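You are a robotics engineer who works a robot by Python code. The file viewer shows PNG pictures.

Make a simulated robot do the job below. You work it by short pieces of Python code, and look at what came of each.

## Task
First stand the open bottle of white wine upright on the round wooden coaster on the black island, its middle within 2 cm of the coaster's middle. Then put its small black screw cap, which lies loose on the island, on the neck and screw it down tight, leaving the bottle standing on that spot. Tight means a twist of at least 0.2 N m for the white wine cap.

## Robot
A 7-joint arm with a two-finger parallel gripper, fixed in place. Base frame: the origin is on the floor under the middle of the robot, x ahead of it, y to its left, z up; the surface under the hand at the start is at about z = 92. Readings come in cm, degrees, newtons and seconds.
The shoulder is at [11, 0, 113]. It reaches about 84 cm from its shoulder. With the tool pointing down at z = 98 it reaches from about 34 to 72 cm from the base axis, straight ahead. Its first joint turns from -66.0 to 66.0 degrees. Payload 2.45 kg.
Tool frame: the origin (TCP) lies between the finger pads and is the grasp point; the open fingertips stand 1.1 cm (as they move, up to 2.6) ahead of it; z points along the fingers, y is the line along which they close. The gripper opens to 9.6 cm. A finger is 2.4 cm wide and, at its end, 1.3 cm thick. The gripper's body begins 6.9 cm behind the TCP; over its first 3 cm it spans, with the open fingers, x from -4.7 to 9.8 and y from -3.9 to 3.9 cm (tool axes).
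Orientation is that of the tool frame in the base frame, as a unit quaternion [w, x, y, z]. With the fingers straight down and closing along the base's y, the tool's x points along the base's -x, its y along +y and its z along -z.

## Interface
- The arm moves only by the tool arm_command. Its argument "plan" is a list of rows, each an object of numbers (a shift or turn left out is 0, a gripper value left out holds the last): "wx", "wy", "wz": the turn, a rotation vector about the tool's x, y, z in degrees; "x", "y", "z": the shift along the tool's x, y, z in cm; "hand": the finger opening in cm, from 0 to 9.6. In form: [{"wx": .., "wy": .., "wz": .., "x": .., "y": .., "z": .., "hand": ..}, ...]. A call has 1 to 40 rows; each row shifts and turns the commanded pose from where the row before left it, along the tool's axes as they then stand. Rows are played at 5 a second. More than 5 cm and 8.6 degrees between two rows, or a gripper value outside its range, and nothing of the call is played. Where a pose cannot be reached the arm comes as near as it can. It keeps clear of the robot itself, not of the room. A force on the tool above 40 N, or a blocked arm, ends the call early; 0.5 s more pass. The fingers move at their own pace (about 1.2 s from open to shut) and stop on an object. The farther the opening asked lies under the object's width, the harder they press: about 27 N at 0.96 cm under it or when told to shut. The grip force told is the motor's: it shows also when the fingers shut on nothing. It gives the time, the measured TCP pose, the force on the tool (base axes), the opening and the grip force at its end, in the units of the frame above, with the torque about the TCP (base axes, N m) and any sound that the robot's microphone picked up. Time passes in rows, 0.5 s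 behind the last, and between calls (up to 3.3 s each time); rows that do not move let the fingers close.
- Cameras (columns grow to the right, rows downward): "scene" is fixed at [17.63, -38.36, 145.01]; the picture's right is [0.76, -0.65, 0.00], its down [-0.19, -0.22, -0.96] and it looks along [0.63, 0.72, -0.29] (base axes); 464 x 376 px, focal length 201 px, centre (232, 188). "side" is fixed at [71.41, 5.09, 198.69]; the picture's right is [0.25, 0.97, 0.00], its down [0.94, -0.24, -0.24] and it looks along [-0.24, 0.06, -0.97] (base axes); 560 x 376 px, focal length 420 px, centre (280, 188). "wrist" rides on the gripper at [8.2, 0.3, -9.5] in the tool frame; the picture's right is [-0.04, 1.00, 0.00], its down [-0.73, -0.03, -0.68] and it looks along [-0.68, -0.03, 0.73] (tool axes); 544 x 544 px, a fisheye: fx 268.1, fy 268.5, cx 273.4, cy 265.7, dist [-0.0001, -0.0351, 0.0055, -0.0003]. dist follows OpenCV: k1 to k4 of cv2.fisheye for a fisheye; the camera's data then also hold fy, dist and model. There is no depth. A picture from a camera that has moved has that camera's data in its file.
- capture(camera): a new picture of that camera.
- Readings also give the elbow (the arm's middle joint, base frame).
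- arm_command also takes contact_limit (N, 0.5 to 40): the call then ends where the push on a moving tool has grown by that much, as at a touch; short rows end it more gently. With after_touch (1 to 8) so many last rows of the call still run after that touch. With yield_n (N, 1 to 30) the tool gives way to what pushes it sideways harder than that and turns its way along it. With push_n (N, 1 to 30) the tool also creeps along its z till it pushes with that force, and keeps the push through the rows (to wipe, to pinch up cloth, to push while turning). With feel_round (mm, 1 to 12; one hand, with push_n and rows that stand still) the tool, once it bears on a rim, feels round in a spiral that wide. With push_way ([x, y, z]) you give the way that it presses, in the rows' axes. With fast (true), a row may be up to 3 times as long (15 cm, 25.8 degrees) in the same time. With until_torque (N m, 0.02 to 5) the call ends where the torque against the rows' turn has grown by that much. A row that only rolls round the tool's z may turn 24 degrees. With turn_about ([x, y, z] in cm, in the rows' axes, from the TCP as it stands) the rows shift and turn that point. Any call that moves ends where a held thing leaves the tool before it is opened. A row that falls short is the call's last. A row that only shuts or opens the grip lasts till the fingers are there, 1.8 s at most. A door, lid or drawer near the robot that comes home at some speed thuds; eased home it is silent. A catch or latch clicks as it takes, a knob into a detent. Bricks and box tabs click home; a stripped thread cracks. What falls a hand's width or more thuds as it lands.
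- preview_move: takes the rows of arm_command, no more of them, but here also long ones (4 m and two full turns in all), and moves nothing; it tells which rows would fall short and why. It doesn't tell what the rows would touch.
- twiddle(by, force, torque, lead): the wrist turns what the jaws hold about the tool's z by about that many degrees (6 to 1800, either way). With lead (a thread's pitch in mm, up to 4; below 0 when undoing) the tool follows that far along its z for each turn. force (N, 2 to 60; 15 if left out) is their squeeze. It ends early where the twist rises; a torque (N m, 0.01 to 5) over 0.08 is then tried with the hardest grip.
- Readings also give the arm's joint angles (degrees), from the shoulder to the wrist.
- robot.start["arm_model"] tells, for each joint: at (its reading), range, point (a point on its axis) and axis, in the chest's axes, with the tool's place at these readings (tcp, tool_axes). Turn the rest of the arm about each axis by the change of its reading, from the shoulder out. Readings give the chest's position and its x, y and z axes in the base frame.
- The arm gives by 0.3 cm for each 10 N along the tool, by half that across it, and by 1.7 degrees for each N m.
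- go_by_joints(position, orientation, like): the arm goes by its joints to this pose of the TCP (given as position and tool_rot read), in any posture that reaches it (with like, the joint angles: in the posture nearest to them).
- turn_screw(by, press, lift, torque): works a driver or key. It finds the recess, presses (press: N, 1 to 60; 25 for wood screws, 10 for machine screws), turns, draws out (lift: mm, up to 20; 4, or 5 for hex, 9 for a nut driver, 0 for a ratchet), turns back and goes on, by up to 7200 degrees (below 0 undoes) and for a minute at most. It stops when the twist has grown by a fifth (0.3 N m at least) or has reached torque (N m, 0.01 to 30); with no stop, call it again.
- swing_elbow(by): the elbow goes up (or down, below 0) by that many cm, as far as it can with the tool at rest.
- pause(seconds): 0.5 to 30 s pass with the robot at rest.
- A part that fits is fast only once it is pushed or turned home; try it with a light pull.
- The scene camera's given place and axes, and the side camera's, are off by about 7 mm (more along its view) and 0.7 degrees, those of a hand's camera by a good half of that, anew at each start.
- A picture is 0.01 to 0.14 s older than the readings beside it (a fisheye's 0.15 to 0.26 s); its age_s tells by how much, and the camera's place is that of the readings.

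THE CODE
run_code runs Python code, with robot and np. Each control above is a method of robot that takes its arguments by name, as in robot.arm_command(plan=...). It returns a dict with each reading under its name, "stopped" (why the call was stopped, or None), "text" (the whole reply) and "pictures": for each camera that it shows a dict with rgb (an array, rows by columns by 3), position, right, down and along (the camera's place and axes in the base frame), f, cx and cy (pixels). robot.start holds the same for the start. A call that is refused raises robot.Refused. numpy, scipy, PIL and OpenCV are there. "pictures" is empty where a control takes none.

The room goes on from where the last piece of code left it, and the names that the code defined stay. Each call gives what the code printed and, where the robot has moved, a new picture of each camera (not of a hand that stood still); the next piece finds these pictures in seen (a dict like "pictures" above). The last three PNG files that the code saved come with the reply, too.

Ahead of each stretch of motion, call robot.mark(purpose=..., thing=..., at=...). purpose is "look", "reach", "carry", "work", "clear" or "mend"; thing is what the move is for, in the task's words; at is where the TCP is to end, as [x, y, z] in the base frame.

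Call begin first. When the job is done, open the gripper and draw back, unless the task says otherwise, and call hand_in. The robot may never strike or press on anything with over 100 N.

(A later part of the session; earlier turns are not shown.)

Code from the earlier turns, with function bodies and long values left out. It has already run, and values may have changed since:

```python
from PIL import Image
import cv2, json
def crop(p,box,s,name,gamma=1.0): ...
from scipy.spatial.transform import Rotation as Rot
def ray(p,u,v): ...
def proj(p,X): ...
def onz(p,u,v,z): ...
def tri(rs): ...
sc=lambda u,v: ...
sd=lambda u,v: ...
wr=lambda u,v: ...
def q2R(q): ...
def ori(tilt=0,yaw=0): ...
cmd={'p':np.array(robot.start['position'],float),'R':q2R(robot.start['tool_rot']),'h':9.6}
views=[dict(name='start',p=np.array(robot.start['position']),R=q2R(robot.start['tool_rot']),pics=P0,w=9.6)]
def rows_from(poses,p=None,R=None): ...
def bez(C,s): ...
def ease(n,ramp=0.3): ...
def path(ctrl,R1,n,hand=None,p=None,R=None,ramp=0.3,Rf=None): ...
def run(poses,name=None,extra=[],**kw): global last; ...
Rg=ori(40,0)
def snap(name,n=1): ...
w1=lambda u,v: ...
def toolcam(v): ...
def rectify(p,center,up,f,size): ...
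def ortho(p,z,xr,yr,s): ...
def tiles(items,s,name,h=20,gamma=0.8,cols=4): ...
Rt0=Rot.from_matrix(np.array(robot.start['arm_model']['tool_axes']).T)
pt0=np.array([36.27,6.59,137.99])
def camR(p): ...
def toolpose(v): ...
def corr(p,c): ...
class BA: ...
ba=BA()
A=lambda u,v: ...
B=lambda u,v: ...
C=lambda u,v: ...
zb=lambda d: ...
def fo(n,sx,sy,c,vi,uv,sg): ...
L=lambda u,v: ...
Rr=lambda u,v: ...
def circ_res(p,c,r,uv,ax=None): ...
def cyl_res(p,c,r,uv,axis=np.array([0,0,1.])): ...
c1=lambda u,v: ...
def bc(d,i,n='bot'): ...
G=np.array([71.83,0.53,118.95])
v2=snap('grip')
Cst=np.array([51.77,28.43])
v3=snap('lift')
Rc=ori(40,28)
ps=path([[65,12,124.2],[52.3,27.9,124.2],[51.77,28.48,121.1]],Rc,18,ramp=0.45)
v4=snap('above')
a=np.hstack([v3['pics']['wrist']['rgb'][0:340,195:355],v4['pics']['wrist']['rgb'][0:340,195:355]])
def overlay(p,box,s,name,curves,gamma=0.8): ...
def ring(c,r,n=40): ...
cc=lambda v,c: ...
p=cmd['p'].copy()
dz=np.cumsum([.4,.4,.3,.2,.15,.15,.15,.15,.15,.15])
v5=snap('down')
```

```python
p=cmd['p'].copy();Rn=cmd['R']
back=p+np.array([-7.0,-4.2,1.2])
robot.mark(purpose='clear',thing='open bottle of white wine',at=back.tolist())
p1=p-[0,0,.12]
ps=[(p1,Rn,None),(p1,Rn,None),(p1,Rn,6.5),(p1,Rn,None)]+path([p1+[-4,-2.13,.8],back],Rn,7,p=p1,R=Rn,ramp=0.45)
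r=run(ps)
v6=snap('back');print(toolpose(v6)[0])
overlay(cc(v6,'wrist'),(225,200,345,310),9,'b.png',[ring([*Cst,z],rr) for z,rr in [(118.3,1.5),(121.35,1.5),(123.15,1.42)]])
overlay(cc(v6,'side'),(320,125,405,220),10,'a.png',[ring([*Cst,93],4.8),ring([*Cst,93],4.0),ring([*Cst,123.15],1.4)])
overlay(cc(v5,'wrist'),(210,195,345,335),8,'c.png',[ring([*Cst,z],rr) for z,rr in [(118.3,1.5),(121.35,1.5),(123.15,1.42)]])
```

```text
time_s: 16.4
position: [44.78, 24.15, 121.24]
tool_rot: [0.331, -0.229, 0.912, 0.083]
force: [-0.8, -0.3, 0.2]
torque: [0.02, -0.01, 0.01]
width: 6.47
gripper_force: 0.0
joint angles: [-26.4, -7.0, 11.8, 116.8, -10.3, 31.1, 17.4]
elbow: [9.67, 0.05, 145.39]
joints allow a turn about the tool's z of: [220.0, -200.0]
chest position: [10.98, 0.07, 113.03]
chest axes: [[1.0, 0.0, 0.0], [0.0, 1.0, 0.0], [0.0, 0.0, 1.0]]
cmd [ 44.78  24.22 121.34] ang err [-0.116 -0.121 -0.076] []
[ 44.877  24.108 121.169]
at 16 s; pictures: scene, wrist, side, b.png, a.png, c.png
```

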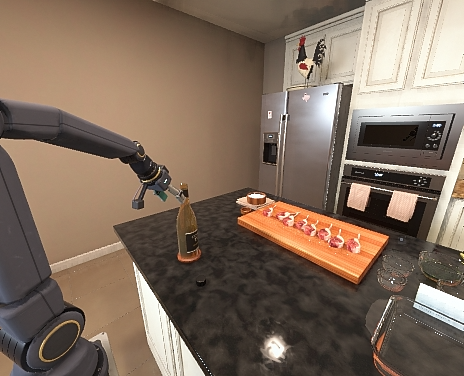

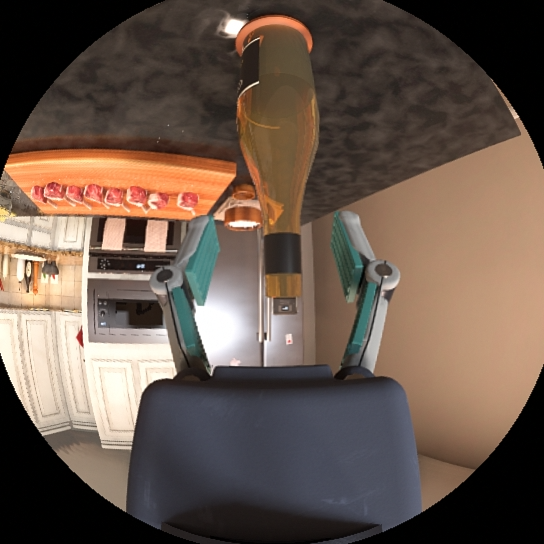

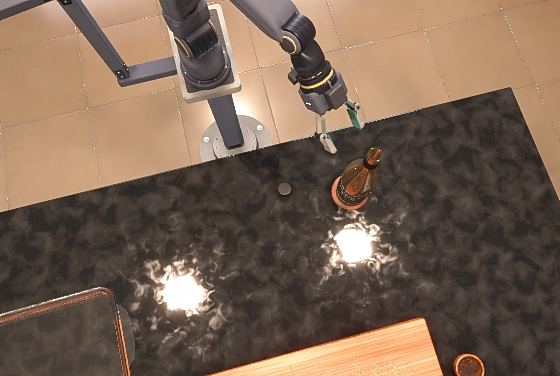

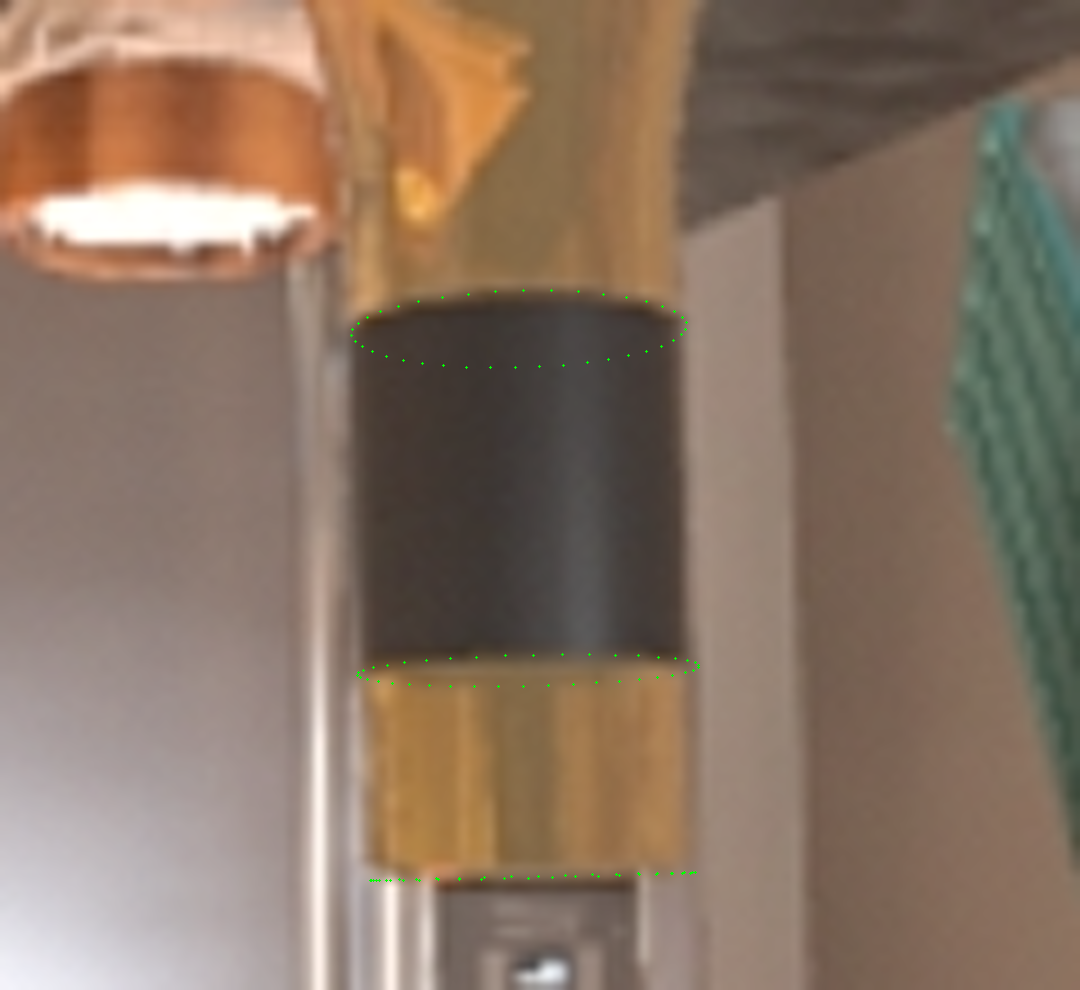

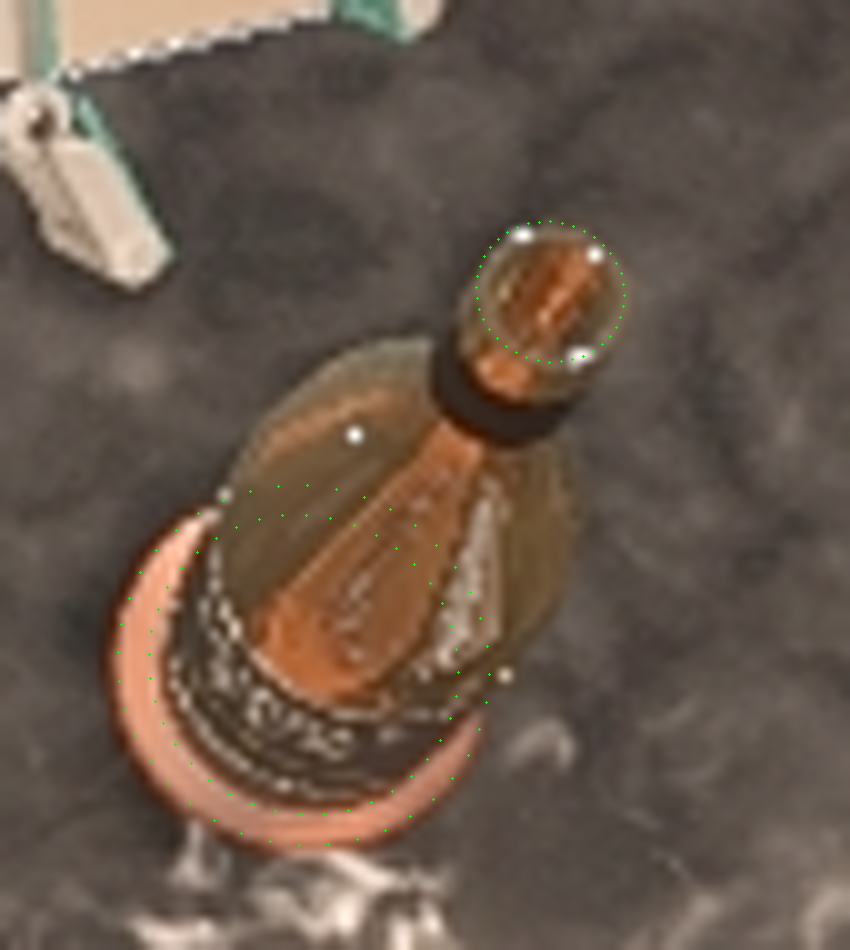

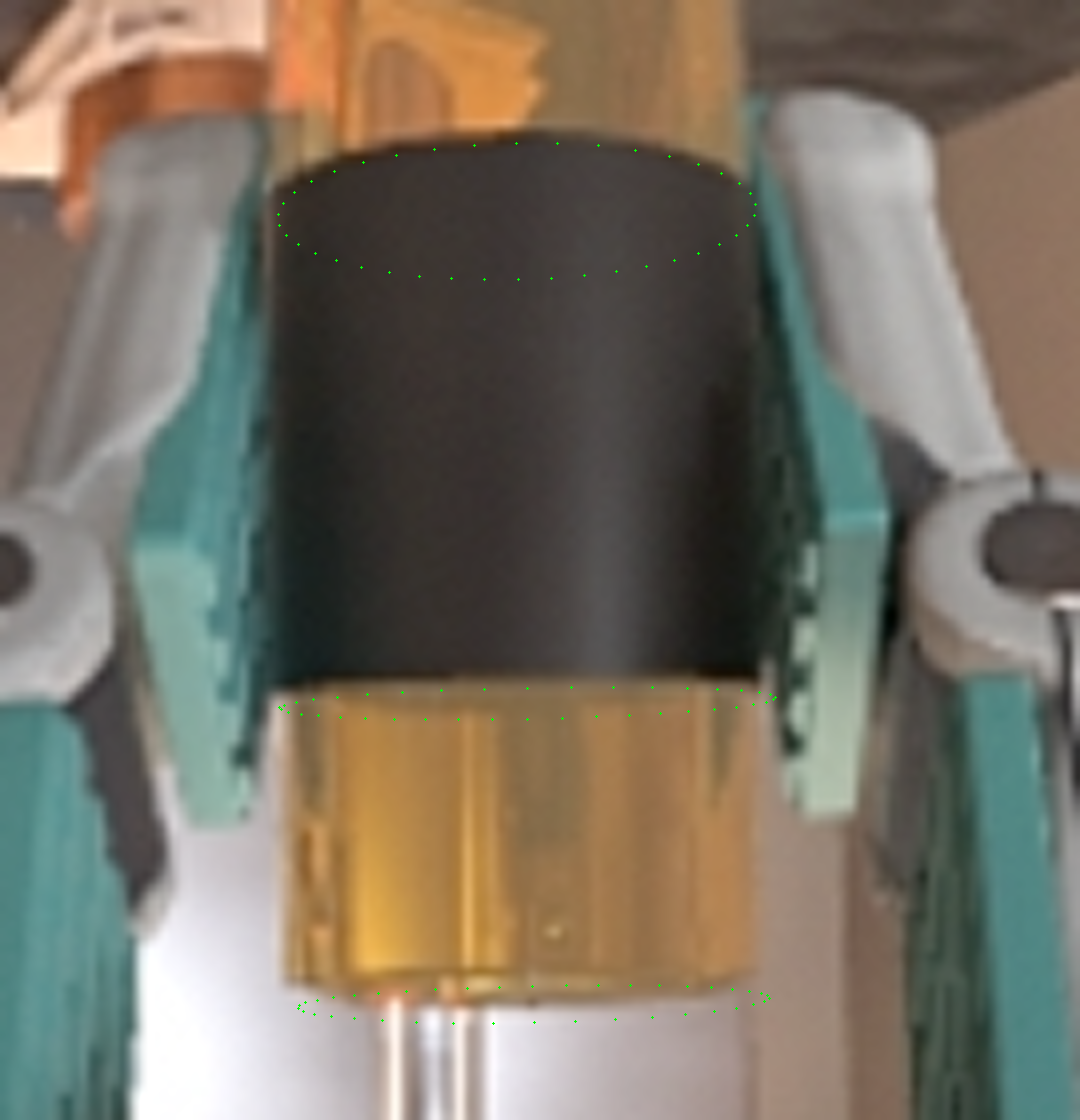

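```python
NK=np.array([51.8,28.4])
import itertools
def boxpts(xr,yr,zr): return np.array(list(itertools.product(np.linspace(*xr,4),np.linspace(*yr,5),np.linspace(*zr,4))))
HAND=np.vstack([boxpts((-1.3,1.3),(-5.5,5.5),(-7,2.6)),boxpts((-4.7,4.7),(-4.5,4.5),(-22,-6.9)),boxpts((5,13),(-2.5,2.5),(-16,-7))])
def clear(ps):
    out=[]
    for P,Q,h in ps:
        X=P+Q.apply(HAND);rr=np.hypot(*(X[:,:2]-NK).T)-np.interp(X[:,2],[92,108,117,123],[4.1,4.1,1.6,1.5])
        out.append(np.hypot(np.maximum(rr,0),np.maximum(X[:,2]-123.1,0)).min())
    return np.round(out,1)
CAP=np.array([47.05,12.05]);Rk=ori(0,108)
ps=path([[42.5,15,119],[*CAP,110],[*CAP,99.5]],Rk,17,hand=5.5,ramp=0.3)
print(clear(ps))
rows=rows_from(ps);print(max(np.linalg.norm([r['wx'],r['wy'],r['wz']]) for r in rows),max(np.linalg.norm([r['x'],r['y'],r['z']]) for r in rows))
print(robot.preview_move(plan=rows)['text'])
key=ps+[(np.array([*CAP,94.8]),Rk,None),(np.array([47,15,122.]),ori(0,160),None),(np.array([48.5,21,128.]),ori(0,180),None),(np.array([*NK,127.5]),ori(0,192),None),(np.array([*NK,125]),ori(0,192),None)]
print(robot.preview_move(plan=rows_from(key)+[{'wz':24}]*13)['text'])
```

```text
[ 4.2  4.9  5.9  7.2  8.4  9.2  9.7 10.  10.1 10.  10.2 10.   8.8  7.7
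  6.9  6.6  6.6]
6.589889939141624 2.0583592227791536
every row is in reach
every row is in reach
at 16 s; pictures: scene, wrist, side
```

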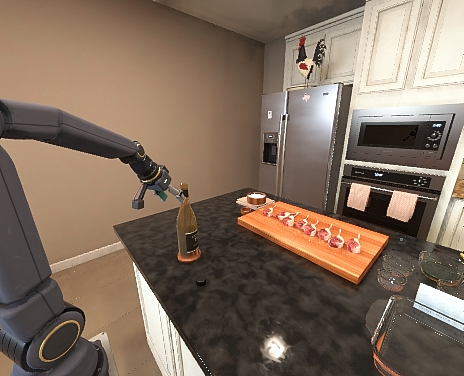

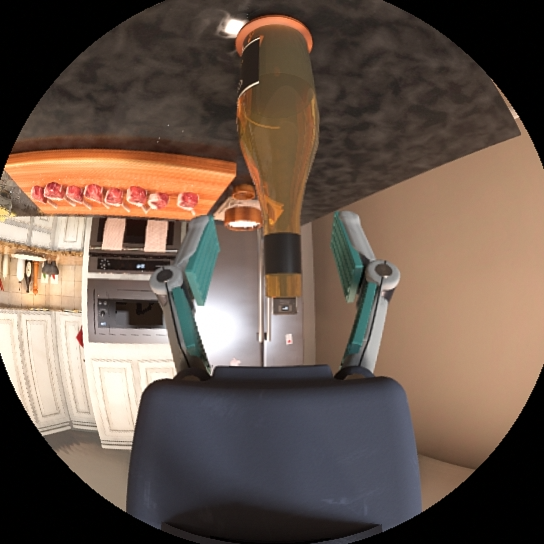

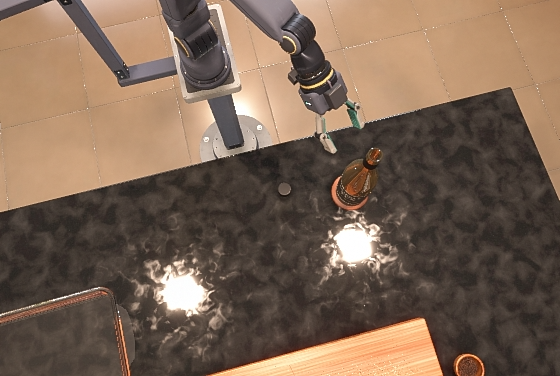

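```python
robot.mark(purpose='reach',thing='small black screw cap',at=[*CAP.tolist(),94.9])
r=run(ps)
v7=snap('precap');print(toolpose(v7)[0])
overlay(cc(v7,'wrist'),(215,130,335,240),9,'b.png',[ring([*CAP,z],1.65) for z in (92,93.8)],gamma=0.6)
```

```text
time_s: 20.1
position: [47.12, 11.95, 99.41]
tool_rot: [-0.002, 0.808, -0.589, 0.001]
force: [0.3, 0.2, 0.3]
torque: [0.02, 0.03, 0.0]
width: 5.43
gripper_force: 0.0
joint angles: [-26.8, 24.9, -10.3, 113.3, 6.4, 42.2, -95.1]
elbow: [25.51, 7.01, 141.31]
joints allow a turn about the tool's z of: [300.0, -140.0]
chest position: [10.98, 0.07, 113.03]
chest axes: [[1.0, 0.0, 0.0], [0.0, 1.0, 0.0], [0.0, 0.0, 1.0]]
cmd [47.05 12.05 99.5 ] ang err [ 0.253 -0.042  0.181] []
[47.078 11.737 99.345]
at 20 s; pictures: scene, wrist, side, b.png
```

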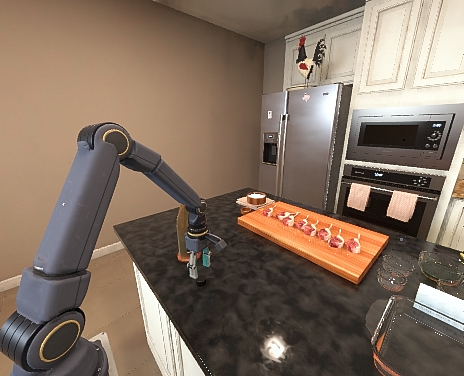

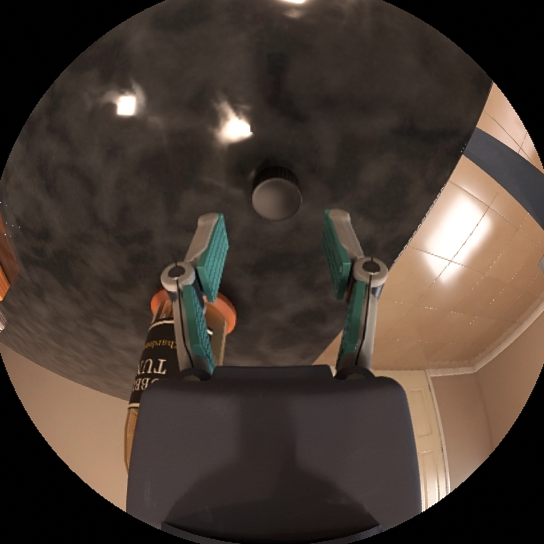

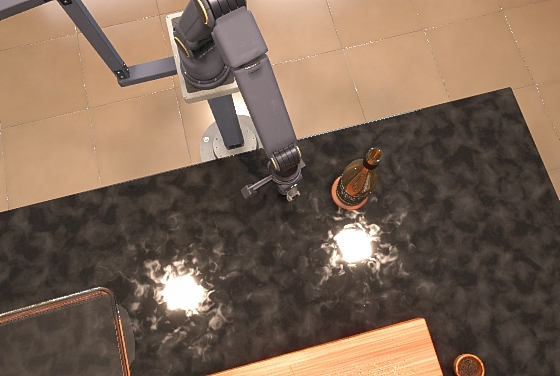

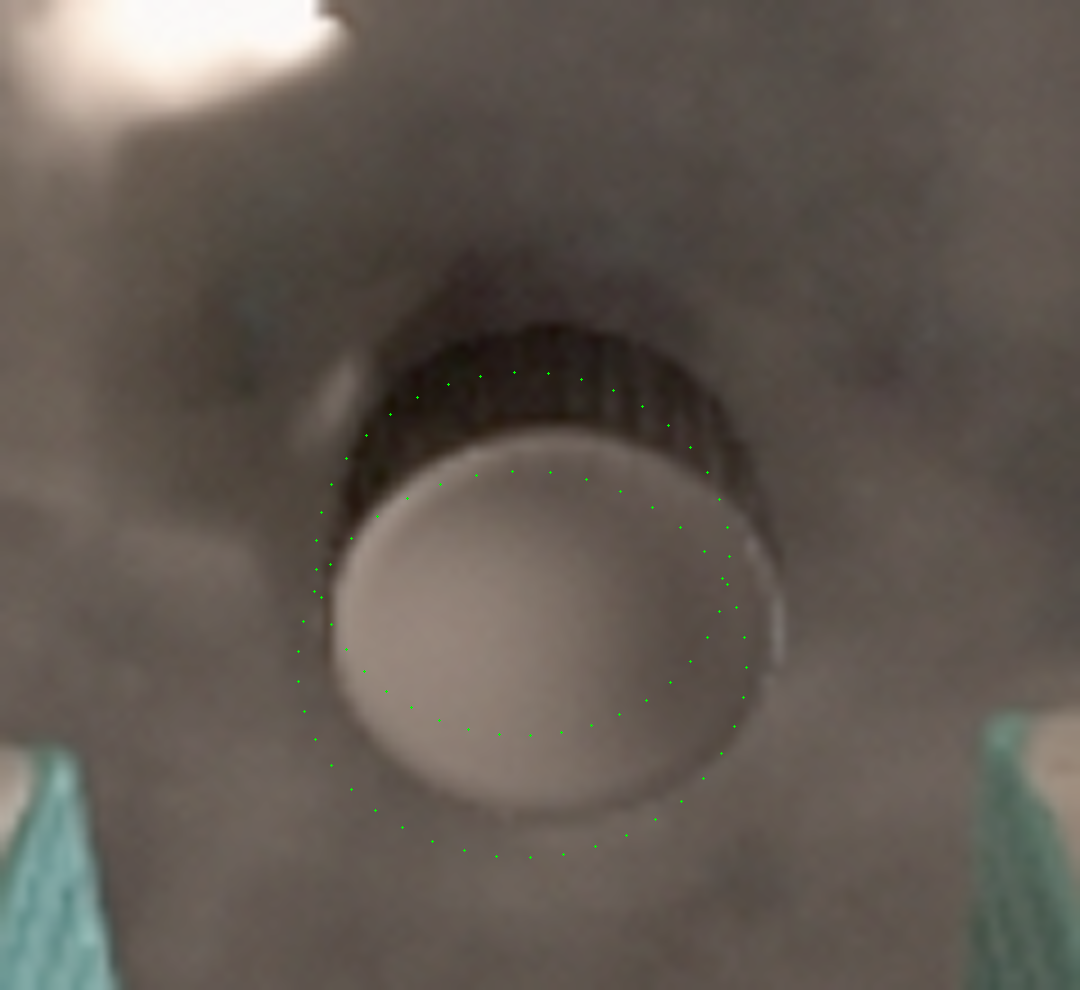

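```python
views[0]['p']=pt0.copy();views[0]['R']=Rt0
Ms=[(v['R'].inv().apply(v['pics']['wrist']['position']-v['p']),v['R'].inv()*camR(v['pics']['wrist'])) for v in views]
Mp=np.mean([m[0] for m in Ms],0);Mr=Rot.concatenate([m[1] for m in Ms]).mean()
for m in Ms: print(m[0],(Mr.inv()*m[1]).as_rotvec(degrees=True))
def tpose(d,vi):
    v=views[vi];n=d.get('n%d'%vi,np.zeros(6));return v['p']+n[:3],v['R']*Rot.from_rotvec(n[3:],degrees=True)
def wcam(d,vi,pose=None):
    P,R=tpose(d,vi) if pose is None else pose
    q=dict(views[vi]['pics']['wrist']);M=(R*Mr).as_matrix()
    q['position']=P+R.apply(Mp);q['right'],q['down'],q['along']=M.T
    return corr(q,d['wrist'])
def _cam(s,d,c,vi): return wcam(d,vi) if c=='wrist' else corr(views[vi]['pics'][c],d[c])
BA.cam=_cam
new=[]
for o in ba.obs:
    if o[0][:3] in('tip','bas','piv'):
        n,sg=o[0].split('(');sx,sy=eval('('+sg)
        def f(d,n=n,sx=sx,sy=sy,vi=o[3]):
            P,R=tpose(d,vi);return P+R.apply(d[n]*[sx,sy,1])
        o=(o[0],f)+o[2:]
    new.append(o)
ba.obs=new
for i in (0,1,5,6,7): ba.add('n%d'%i,np.zeros(6),[.05]*3+[.12]*3)
ba.add('hc',1.08,0.1)
ba.add('rc',1.68,0.2);ba.add('nk',NK)
e7=lambda u,v:(215+u/9,130+v/9);e6=lambda u,v:(225+u/9,200+v/9);e5=lambda u,v:(210+u/8,195+v/8)
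nk=lambda d,i:np.r_[d['nk'],d['zs'][i]+d['hc'][0]]
ba.extra+=[('captop',lambda d,cam:circ_res(cam('wrist',7),np.r_[d['cap'],d['zt']+d['hcap']-.05],d['rc'][0],[e7(556,424),e7(330,625),e7(787,625),e7(550,817),e7(400,482),e7(700,470),e7(400,768),e7(700,775)])/.6),
('capbot',lambda d,cam:circ_res(cam('wrist',7),np.r_[d['cap'],d['zt']],d['rc'][0],[e7(550,324),e7(450,346),e7(660,350),e7(370,425)])/.6),
('sb6',lambda d,cam:circ_res(cam('wrist',6),nk(d,0),d['rn'][0],[e6(520,293)])/.4),
('st6',lambda d,cam:circ_res(cam('wrist',6),nk(d,1),d['rn'][0],[e6(528,659)])/.4),
('cyl6',lambda d,cam:cyl_res(cam('wrist',6),nk(d,1),d['rn'][0],[e6(356,480),e6(688,480)])/.4),
('sb5',lambda d,cam:circ_res(cam('wrist',5),nk(d,0),d['rn'][0],[e5(520,132)])/.8),
('st5',lambda d,cam:circ_res(cam('wrist',5),nk(d,1),d['rn'][0],[e5(520,680)])/.8),
('cyl5',lambda d,cam:cyl_res(cam('wrist',5),nk(d,1),d['rn'][0],[e5(272,200),e5(750,190)])/1.)]
ba.solve(False)
d=ba.par
for name,f in ba.extra: print(name,np.round(f(d,lambda c,vi:ba.cam(d,c,vi)),1))
for n in ['wrist','zt','hc','hcap','rc','coaster','cap','bot','nk','rn','zs','tip','n5','n6','n7']: print(n,ba.par[n],ba.sd[n])
I0=(np.zeros(3),Rot.identity())
TC=wcam(d,7,I0);print(TC['position'])
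def ony(p,u,v,y):
    o,dv=ray(p,u,v);return o+dv*(y-o[1])/dv[1]
def onx(p,u,v,x):
    o,dv=ray(p,u,v);return o+dv*(x-o[0])/dv[0]
print('tip 5.43',onx(TC,*e7(74,750),1.2),onx(TC,*e7(988,716),1.2))
print('tip 3.0',onx(TC,*e5(270,116),1.2),onx(TC,*e5(748,97),1.2))
P,R=tpose(d,7);print('cap top in tool',R.inv().apply(np.r_[d['cap'],d['zt']+d['hcap']]-P))
```

```text
[ 8.15   0.302 -9.55 ] [-0.076 -0.011 -0.053]
[ 8.199  0.374 -9.509] [0.053 0.085 0.047]
[ 8.216  0.214 -9.458] [ 0.021 -0.012  0.05 ]
[ 8.097  0.364 -9.6  ] [ 0.055 -0.089  0.088]
[ 8.177  0.392 -9.614] [-0.055 -0.095  0.009]
[ 8.215  0.231 -9.492] [ 0.021  0.032 -0.112]
[ 8.137  0.232 -9.46 ] [-0.028 -0.072 -0.082]
[ 8.327  0.368 -9.498] [0.009 0.162 0.054]
cost 22.217282922878965 237 107
sb1 [-0.1 -0.4  0.2]
st1 [-0.2  0.1 -0. ]
rim1 [0.5 0.5]
cyl1 [0.7 0.2]
sb0 [-0.]
st0 [0.8]
rim0 [-0.3]
cyl0 [-0.8 -1.1]
captop [ 0.3 -0.1  0.6 -0.5 -0.3 -0.1  0.3 -0.1]
capbot [-0.2  0.4 -0.4 -0.1]
sb6 [0.2]
st6 [-0.3]
cyl6 [-0.4 -0.2]
sb5 [-0.1]
st5 [0.1]
cyl5 [0.3 0.1]
wrist [-0.014 -0.026 -0.642 -0.307  0.034 -0.187] [0.034 0.085 0.094 0.151 0.133 0.078]
zt [91.894] [0.219]
hc [1.084] [0.065]
hcap [2.006] [0.089]
rc [1.66] [0.027]
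coaster [51.693 28.164] [0.115 0.157]
cap [46.994 11.888] [0.056 0.094]
bot [71.77   0.379] [0.116 0.057]
nk [51.57  28.364] [0.193 0.109]
rn [1.473] [0.019]
zs [117.332 120.371 122.182] [0.112 0.102 0.106]
tip [1.211 4.812 0.973] [0.021 0.029 0.104]
n5 [-0.003  0.01   0.005 -0.001  0.001  0.001] [0.047 0.043 0.039 0.12  0.12  0.12 ]
n6 [ 0.003 -0.01  -0.012  0.007  0.007  0.005] [0.047 0.043 0.039 0.119 0.118 0.119]
n7 [ 0.014  0.009  0.003  0.005 -0.003  0.   ] [0.049 0.048 0.049 0.119 0.119 0.12 ]
[ 8.644  0.314 -9.977]
tip 5.43 [ 1.2   -2.702  2.251] [1.2   2.766 2.325]
tip 3.0 [ 1.2   -1.606  2.544] [1.2   1.637 2.603]
cap top in tool [0.029 0.18  5.513]
at 20 s; pictures: none, as the robot has not moved
```

```python
tgt=cmd['p']+cmd['R'].apply([0.03,0.16,0])+[0,0,-4.5]
robot.mark(purpose='reach',thing='small black screw cap',at=tgt.tolist())
r=run(path([tgt+[0,0,2],tgt],Rk,6,ramp=0.45))
v8=snap('atcap');views[-1]
W8=wcam(d,8)
overlay(W8,(205,165,345,295),8,'b.png',[ring([*d['cap'],z],1.66) for z in (91.89,93.85)],gamma=0.6)
```

```text
time_s: 21.6
position: [46.96, 11.84, 94.8]
tool_rot: [-0.002, 0.808, -0.59, 0.001]
force: [0.0, 0.3, -0.2]
torque: [0.03, -0.02, 0.0]
width: 5.43
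gripper_force: 0.0
joint angles: [-26.6, 30.8, -10.3, 115.2, 9.3, 34.6, -97.7]
elbow: [28.1, 7.95, 139.24]
joints allow a turn about the tool's z of: [300.0, -140.0]
chest position: [10.98, 0.07, 113.03]
chest axes: [[1.0, 0.0, 0.0], [0.0, 1.0, 0.0], [0.0, 0.0, 1.0]]
cmd [46.907 11.972 95.   ] ang err [ 0.253 -0.042  0.274] []
at 22 s; pictures: scene, wrist, side, b.png
```

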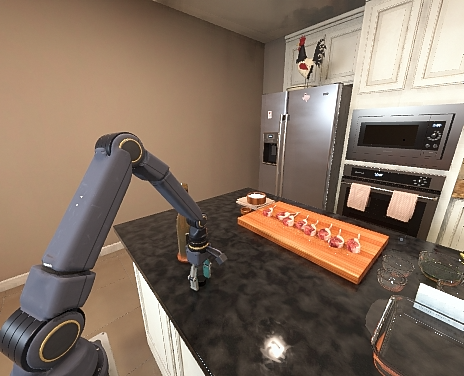

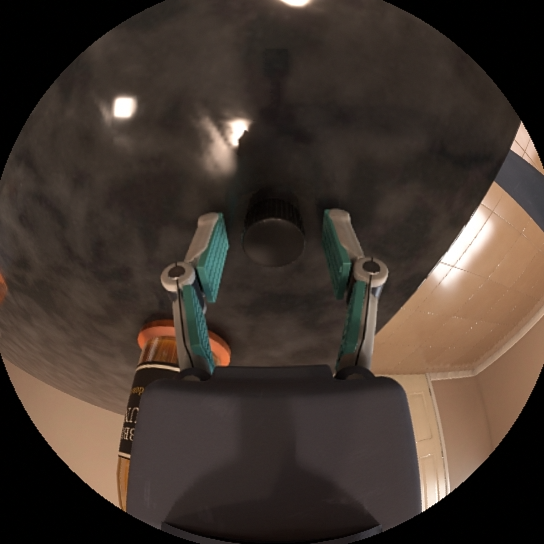

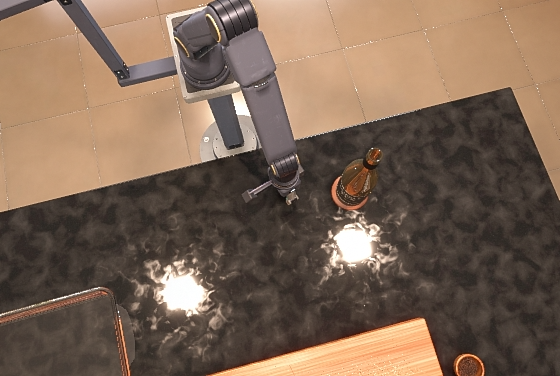

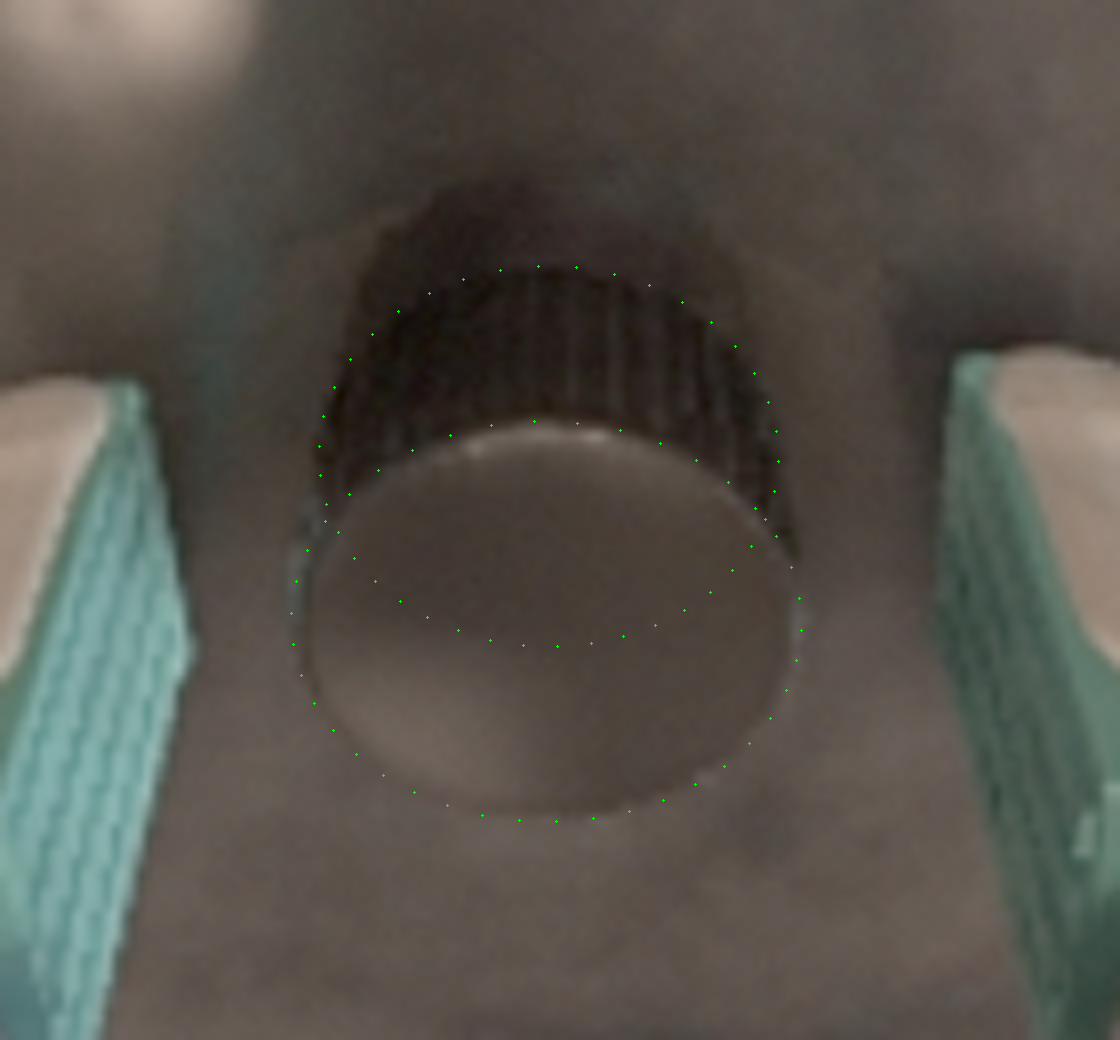

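```python
robot.mark(purpose='reach',thing='small black screw cap',at=tgt.tolist())
r=run([],extra=[{'hand':0.0}])
v9=snap('gripcap')
W9=wcam(d,9)
overlay(W9,(205,165,345,295),8,'b.png',[ring([*d['cap'],z],1.66) for z in (91.89,93.85)],gamma=0.6)
print(v9['R'].inv().apply(np.r_[d['cap'],d['zt']]-v9['p']))
NK=np.array([51.68,28.38])
Rs=ori(0,192)
ps=path([[46.9,12,112],[45,12,129],[46,17,130.5],[*NK,127.8]],Rs,20,ramp=0.3)
print(clear(ps));print(np.array([np.r_[p,np.linalg.norm(p+[0,0,21.66]-[11,0,113])] for p,_,_ in ps]))
print(robot.preview_move(plan=rows_from(ps))['text'])
```

```text
time_s: 22.8
position: [46.95, 11.84, 94.81]
tool_rot: [-0.002, 0.808, -0.59, 0.001]
force: [-1.0, -0.5, 0.1]
mean force: [0.07, 0.09, 0.27]
torque: [-0.01, 0.0, 0.02]
width: 3.37
gripper_force: 27.2
joint angles: [-26.6, 30.7, -10.2, 115.2, 9.3, 34.6, -97.7]
elbow: [28.1, 7.95, 139.24]
joints allow a turn about the tool's z of: [300.0, -140.0]
chest position: [10.98, 0.07, 113.03]
chest axes: [[1.0, 0.0, 0.0], [0.0, 1.0, 0.0], [0.0, 0.0, 1.0]]
cmd [46.907 11.972 95.   ] ang err [ 0.253 -0.042  0.274] []
[-0.03  -0.043  2.916]
[6.6 6.6 6.5 6.5 7.2 7.9 7.5 7.6 8.1 8.6 8.6 7.8 6.2 4.5 3.2 3.  2.7 2.4
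 2.2 2.1]
[[ 46.907  11.973  95.384  38.065]
 [ 46.901  11.975  96.508  38.197]
 [ 46.881  11.979  98.297  38.462]
 [ 46.837  11.992 100.628  38.915]
 [ 46.764  12.021 103.341  39.593]
 [ 46.667  12.081 106.252  40.502]
 [ 46.555  12.186 109.187  41.607]
 [ 46.439  12.355 112.118  42.899]
 [ 46.33   12.615 115.043  44.376]
 [ 46.246  13.01  117.953  46.042]
 [ 46.217  13.613 120.828  47.906]
 [ 46.297  14.549 123.608  49.988]
 [ 46.597  16.034 126.114  52.282]
 [ 47.259  18.24  127.901  54.627]
 [ 48.24   20.864 128.646  56.691]
 [ 49.301  23.359 128.668  58.361]
 [ 50.265  25.465 128.403  59.698]
 [ 51.026  27.054 128.099  60.706]
 [ 51.513  28.044 127.879  61.342]
 [ 51.68   28.38  127.8    61.56 ]]
every row is in reach
at 23 s; pictures: scene, wrist, side, b.png
```

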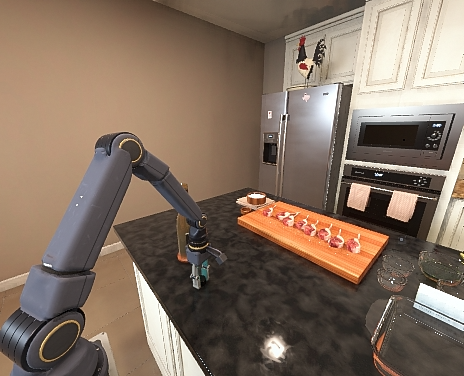

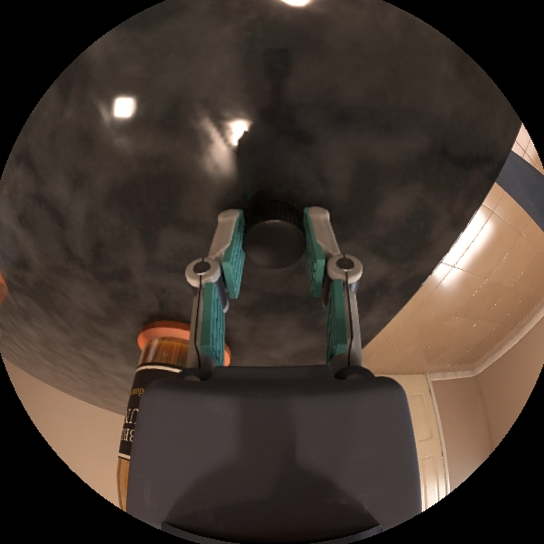

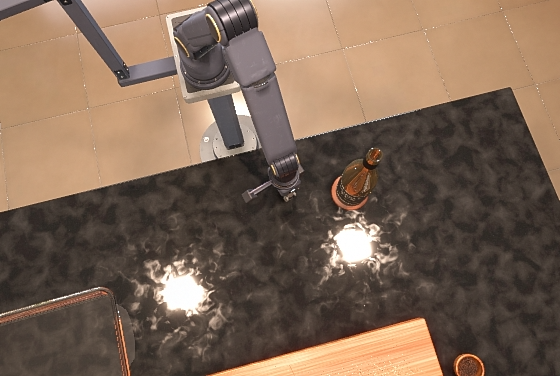

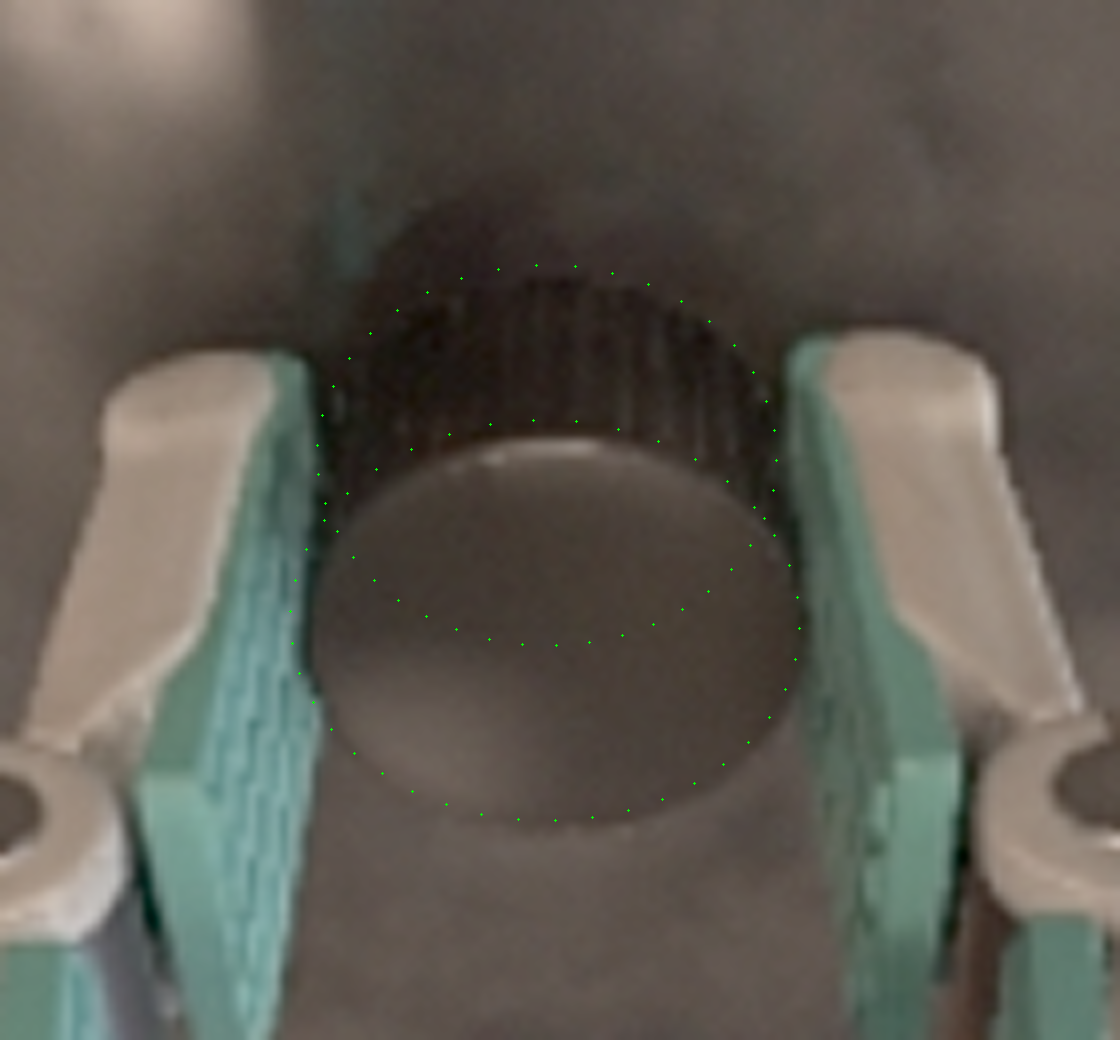

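```python
capoff=np.array([-0.15,0.02,0])
tg=np.r_[NK,127.7]-Rs.apply(capoff)+[-0.04,0.1,0]
robot.mark(purpose='carry',thing='small black screw cap',at=[tg[0],tg[1],125.0])
ps=path([[46.9,12,112],[45,12,129],[46,17,130.5],tg],Rs,20,ramp=0.3)
r=run(ps)
v10=snap('overneck')
W10=wcam(d,10)
overlay(W10,(205,125,345,285),7,'b.png',[ring([*NK,z],rr) for z,rr in [(118.4,1.48),(121.45,1.48),(123.25,1.4)]],gamma=0.6)
crop(W10,(205,125,345,285),7,'a.png',0.6)
```

```text
time_s: 27.2
position: [51.76, 28.46, 127.53]
tool_rot: [0.0, 0.995, 0.102, 0.0]
force: [0.1, -0.1, -0.3]
torque: [0.01, 0.01, 0.01]
width: 3.37
gripper_force: 26.8
joint angles: [-33.7, 40.8, 4.5, 27.5, -3.1, 111.7, -155.9]
elbow: [30.32, 12.63, 135.57]
joints allow a turn about the tool's z of: [340.0, -20.0]
chest position: [10.98, 0.07, 113.03]
chest axes: [[1.0, 0.0, 0.0], [0.0, 1.0, 0.0], [0.0, 0.0, 1.0]]
cmd [ 51.783  28.531 127.7  ] ang err [0.    0.    0.294] []
at 27 s; pictures: scene, wrist, side, b.png, a.png
```

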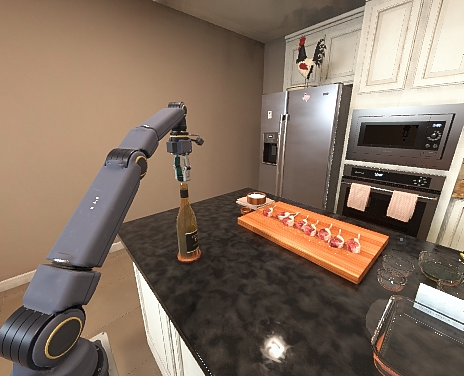

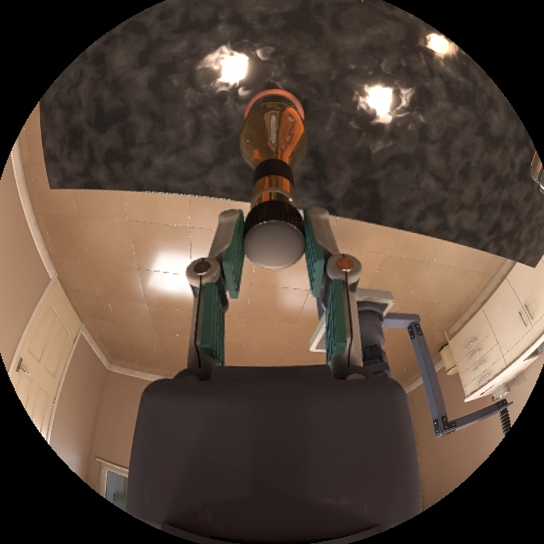

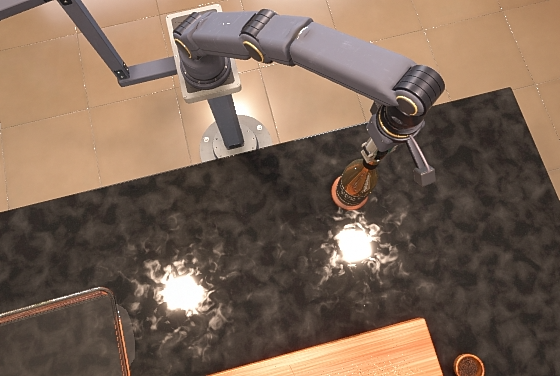

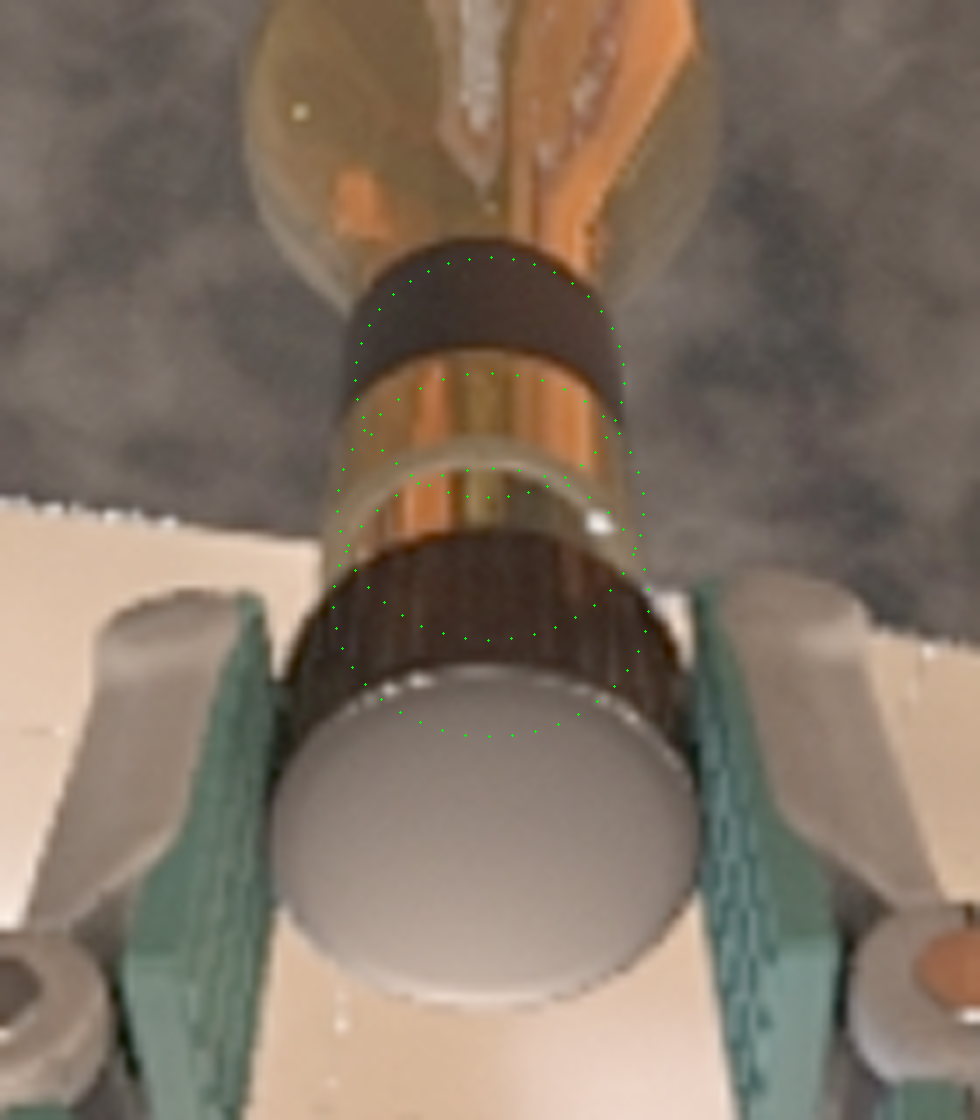

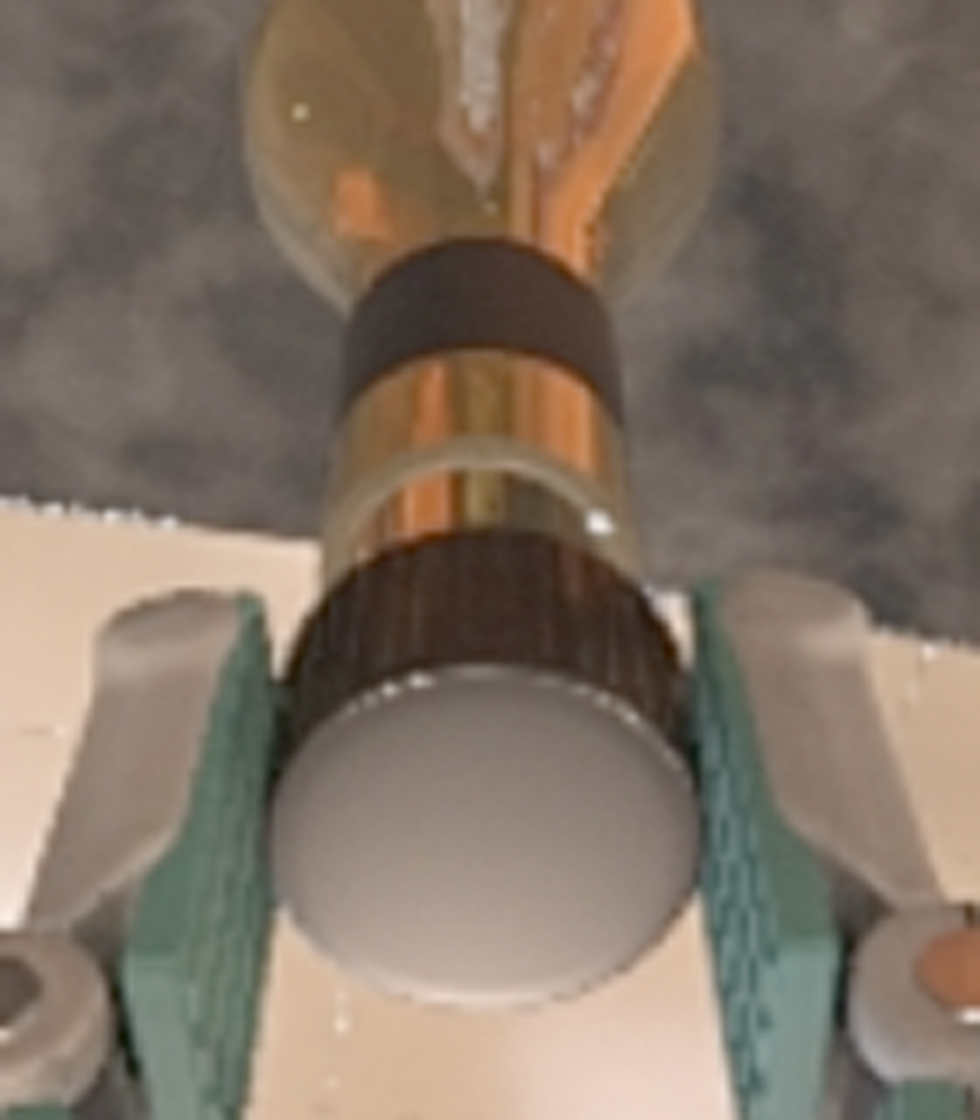

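```python
e10=lambda u,v:(205+u/7,125+v/7);e8=lambda u,v:(205+u/8,165+v/8)
for i in (8,10): ba.add('n%d'%i,np.zeros(6),[.05]*3+[.12]*3)
ba.add('ct',[-.15,0.02]);ba.add('rr',1.4,.1);ba.pri['rc']=(np.array([1.69]),np.array(0.02));ba.pri['rn']=(np.array([1.49]),np.array(0.03))
def capz(d): return tpose(d,8)[0][2]-d['zt'][0]
ba.extra+=[('captop8',lambda d,cam:circ_res(cam('wrist',8),np.r_[d['cap'],d['zt']+d['hcap']-.05],d['rc'][0],[e8(550,421),e8(291,610),e8(805,615),e8(550,821)])/.6),
('capbot8',lambda d,cam:circ_res(cam('wrist',8),np.r_[d['cap'],d['zt']],d['rc'][0],[e8(550,266)])/.6),
('sb10',lambda d,cam:circ_res(cam('wrist',10),nk(d,0),d['rn'][0],[e10(482,237),e10(400,263),e10(560,259)])/.4),
('st10',lambda d,cam:circ_res(cam('wrist',10),nk(d,1),d['rn'][0],[e10(482,348),e10(400,370),e10(560,365)])/.4),
('rim10',lambda d,cam:circ_res(cam('wrist',10),nk(d,2),d['rr'][0],[e10(482,440),e10(400,463),e10(560,459),e10(322,570)])/.7),
('cyl10',lambda d,cam:cyl_res(cam('wrist',10),nk(d,1),d['rn'][0],[e10(339,385),e10(620,385)])/.4),
('ctop',lambda d,cam:circ_res(wcam(d,10,I0),np.r_[d['ct'],capz(d)-d['hcap']+.05],d['rc'][0],[e10(487,664),e10(487,1010),e10(268,835),e10(705,828)])/.6),
('cbot',lambda d,cam:circ_res(wcam(d,10,I0),np.r_[d['ct'],capz(d)],d['rc'][0],[e10(487,528),e10(400,547),e10(570,543)])/.5),
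]
ba.par['nk']=np.array([51.95,28.4])
ba.solve(False)
d=ba.par
for name,f in ba.extra: print(name,np.round(f(d,lambda c,vi:ba.cam(d,c,vi)),1))
for n in ['wrist','zt','hc','hcap','rc','rr','ct','coaster','cap','bot','nk','rn','zs','tip','n5','n6','n7','n8','n10']: print(n,ba.par[n],ba.sd[n])
P,R=tpose(d,10);nt=R.inv().apply(nk(d,2)-P);print('rim in tool',nt,'cap',d['ct'],capz(d))
```

```text
cost 26.33602435570186 274 122
sb1 [-0.4 -0.6 -0.1]
st1 [0.  0.3 0.1]
rim1 [0.5 0.3]
cyl1 [ 0.3 -0.1]
sb0 [-0.1]
st0 [1.]
rim0 [-0.5]
cyl0 [-1.  -1.2]
captop [ 0.2 -0.2  0.5 -0.6 -0.4 -0.2  0.3 -0.2]
capbot [-0.1  0.5 -0.3 -0.1]
sb6 [0.4]
st6 [-0.6]
cyl6 [-0.2  0. ]
sb5 [0.5]
st5 [-0.5]
cyl5 [0.7 0.5]
captop8 [-0.3  0.5  0.5  0.1]
capbot8 [0.]
sb10 [-0.2 -0.7  0.1]
st10 [ 0.3 -0.3  1. ]
rim10 [ 0.4 -0.4  0.2 -0.1]
cyl10 [ 0.4 -0.8]
ctop [-0.   0.2  0.5  0.8]
cbot [-0.2  0.5 -0.2]
wrist [-0.019 -0.026 -0.64  -0.26   0.052 -0.182] [0.034 0.079 0.082 0.139 0.129 0.078]
zt [91.766] [0.158]
hc [1.068] [0.061]
hcap [2.008] [0.05]
rc [1.676] [0.016]
rr [1.408] [0.029]
ct [-0.25   0.018] [0.085 0.025]
coaster [51.7   28.249] [0.11  0.135]
cap [46.975 11.946] [0.042 0.075]
bot [71.825  0.385] [0.105 0.057]
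nk [51.863 28.511] [0.057 0.04 ]
rn [1.49] [0.012]
zs [117.254 120.328 122.123] [0.099 0.097 0.098]
tip [1.211 4.816 0.991] [0.021 0.027 0.098]
n5 [ 0.01   0.015 -0.001 -0.001 -0.004  0.001] [0.047 0.04  0.039 0.12  0.12  0.12 ]
n6 [ 0.012 -0.017 -0.017  0.014  0.01   0.011] [0.047 0.041 0.039 0.118 0.118 0.119]
n7 [ 0.013  0.013  0.008  0.006 -0.008  0.   ] [0.038 0.04  0.047 0.118 0.118 0.12 ]
n8 [ 0.007 -0.009 -0.001  0.001 -0.001  0.   ] [0.038 0.041 0.046 0.12  0.119 0.12 ]
n10 [-0.022  0.002  0.017 -0.015  0.009  0.   ] [0.048 0.04  0.049 0.116 0.117 0.12 ]
rim in tool [ 0.132 -0.023  4.355] cap [-0.25   0.018] 3.0325078765156235
at 27 s; pictures: none, as the robot has not moved
```

```python
p=cmd['p'].copy();sh=Rs.apply([0.35,-0.04,0])
robot.mark(purpose='carry',thing='small black screw cap',at=[p[0]+sh[0],p[1]+sh[1],124.9])
dz=np.cumsum([.25,.35,.3]+[.15]*16);fr=[.5,.9]+[1]*17
r=run([(p+sh*f-[0,0,z],Rs,None) for z,f in zip(dz,fr)],contact_limit=3)
v11=snap('on')
W11=wcam(d,11)
overlay(W11,(205,125,345,285),7,'b.png',[ring(nk(d,i),1.49) for i in (0,1)],gamma=0.6)
crop(v11['pics']['side'],(345,125,400,185),14,'a.png',0.6)
crop(v11['pics']['scene'],(160,160,210,210),16,'c.png',0.6)
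```

```text
time_s: 29.8
position: [52.11, 28.58, 125.84]
tool_rot: [0.0, 0.995, 0.102, 0.0]
force: [-0.6, -0.3, 0.4]
torque: [0.03, 0.01, -0.02]
width: 3.37
gripper_force: 26.8
joint angles: [-33.2, 38.7, 4.7, 34.9, -3.0, 106.5, -155.8]
elbow: [29.77, 12.25, 136.42]
joints allow a turn about the tool's z of: [340.0, -20.0]
chest position: [10.98, 0.07, 113.03]
chest axes: [[1.0, 0.0, 0.0], [0.0, 1.0, 0.0], [0.0, 0.0, 1.0]]
stopped in row 10: the force on the tool changed by as much as was asked; the commanded pose now lies on the row's line, as far along as the tool got
cmd [ 52.11  28.58 125.84] ang err [0. 0. 0.] []
at 30 s; pictures: scene, wrist, side, b.png, a.png, c.png
```

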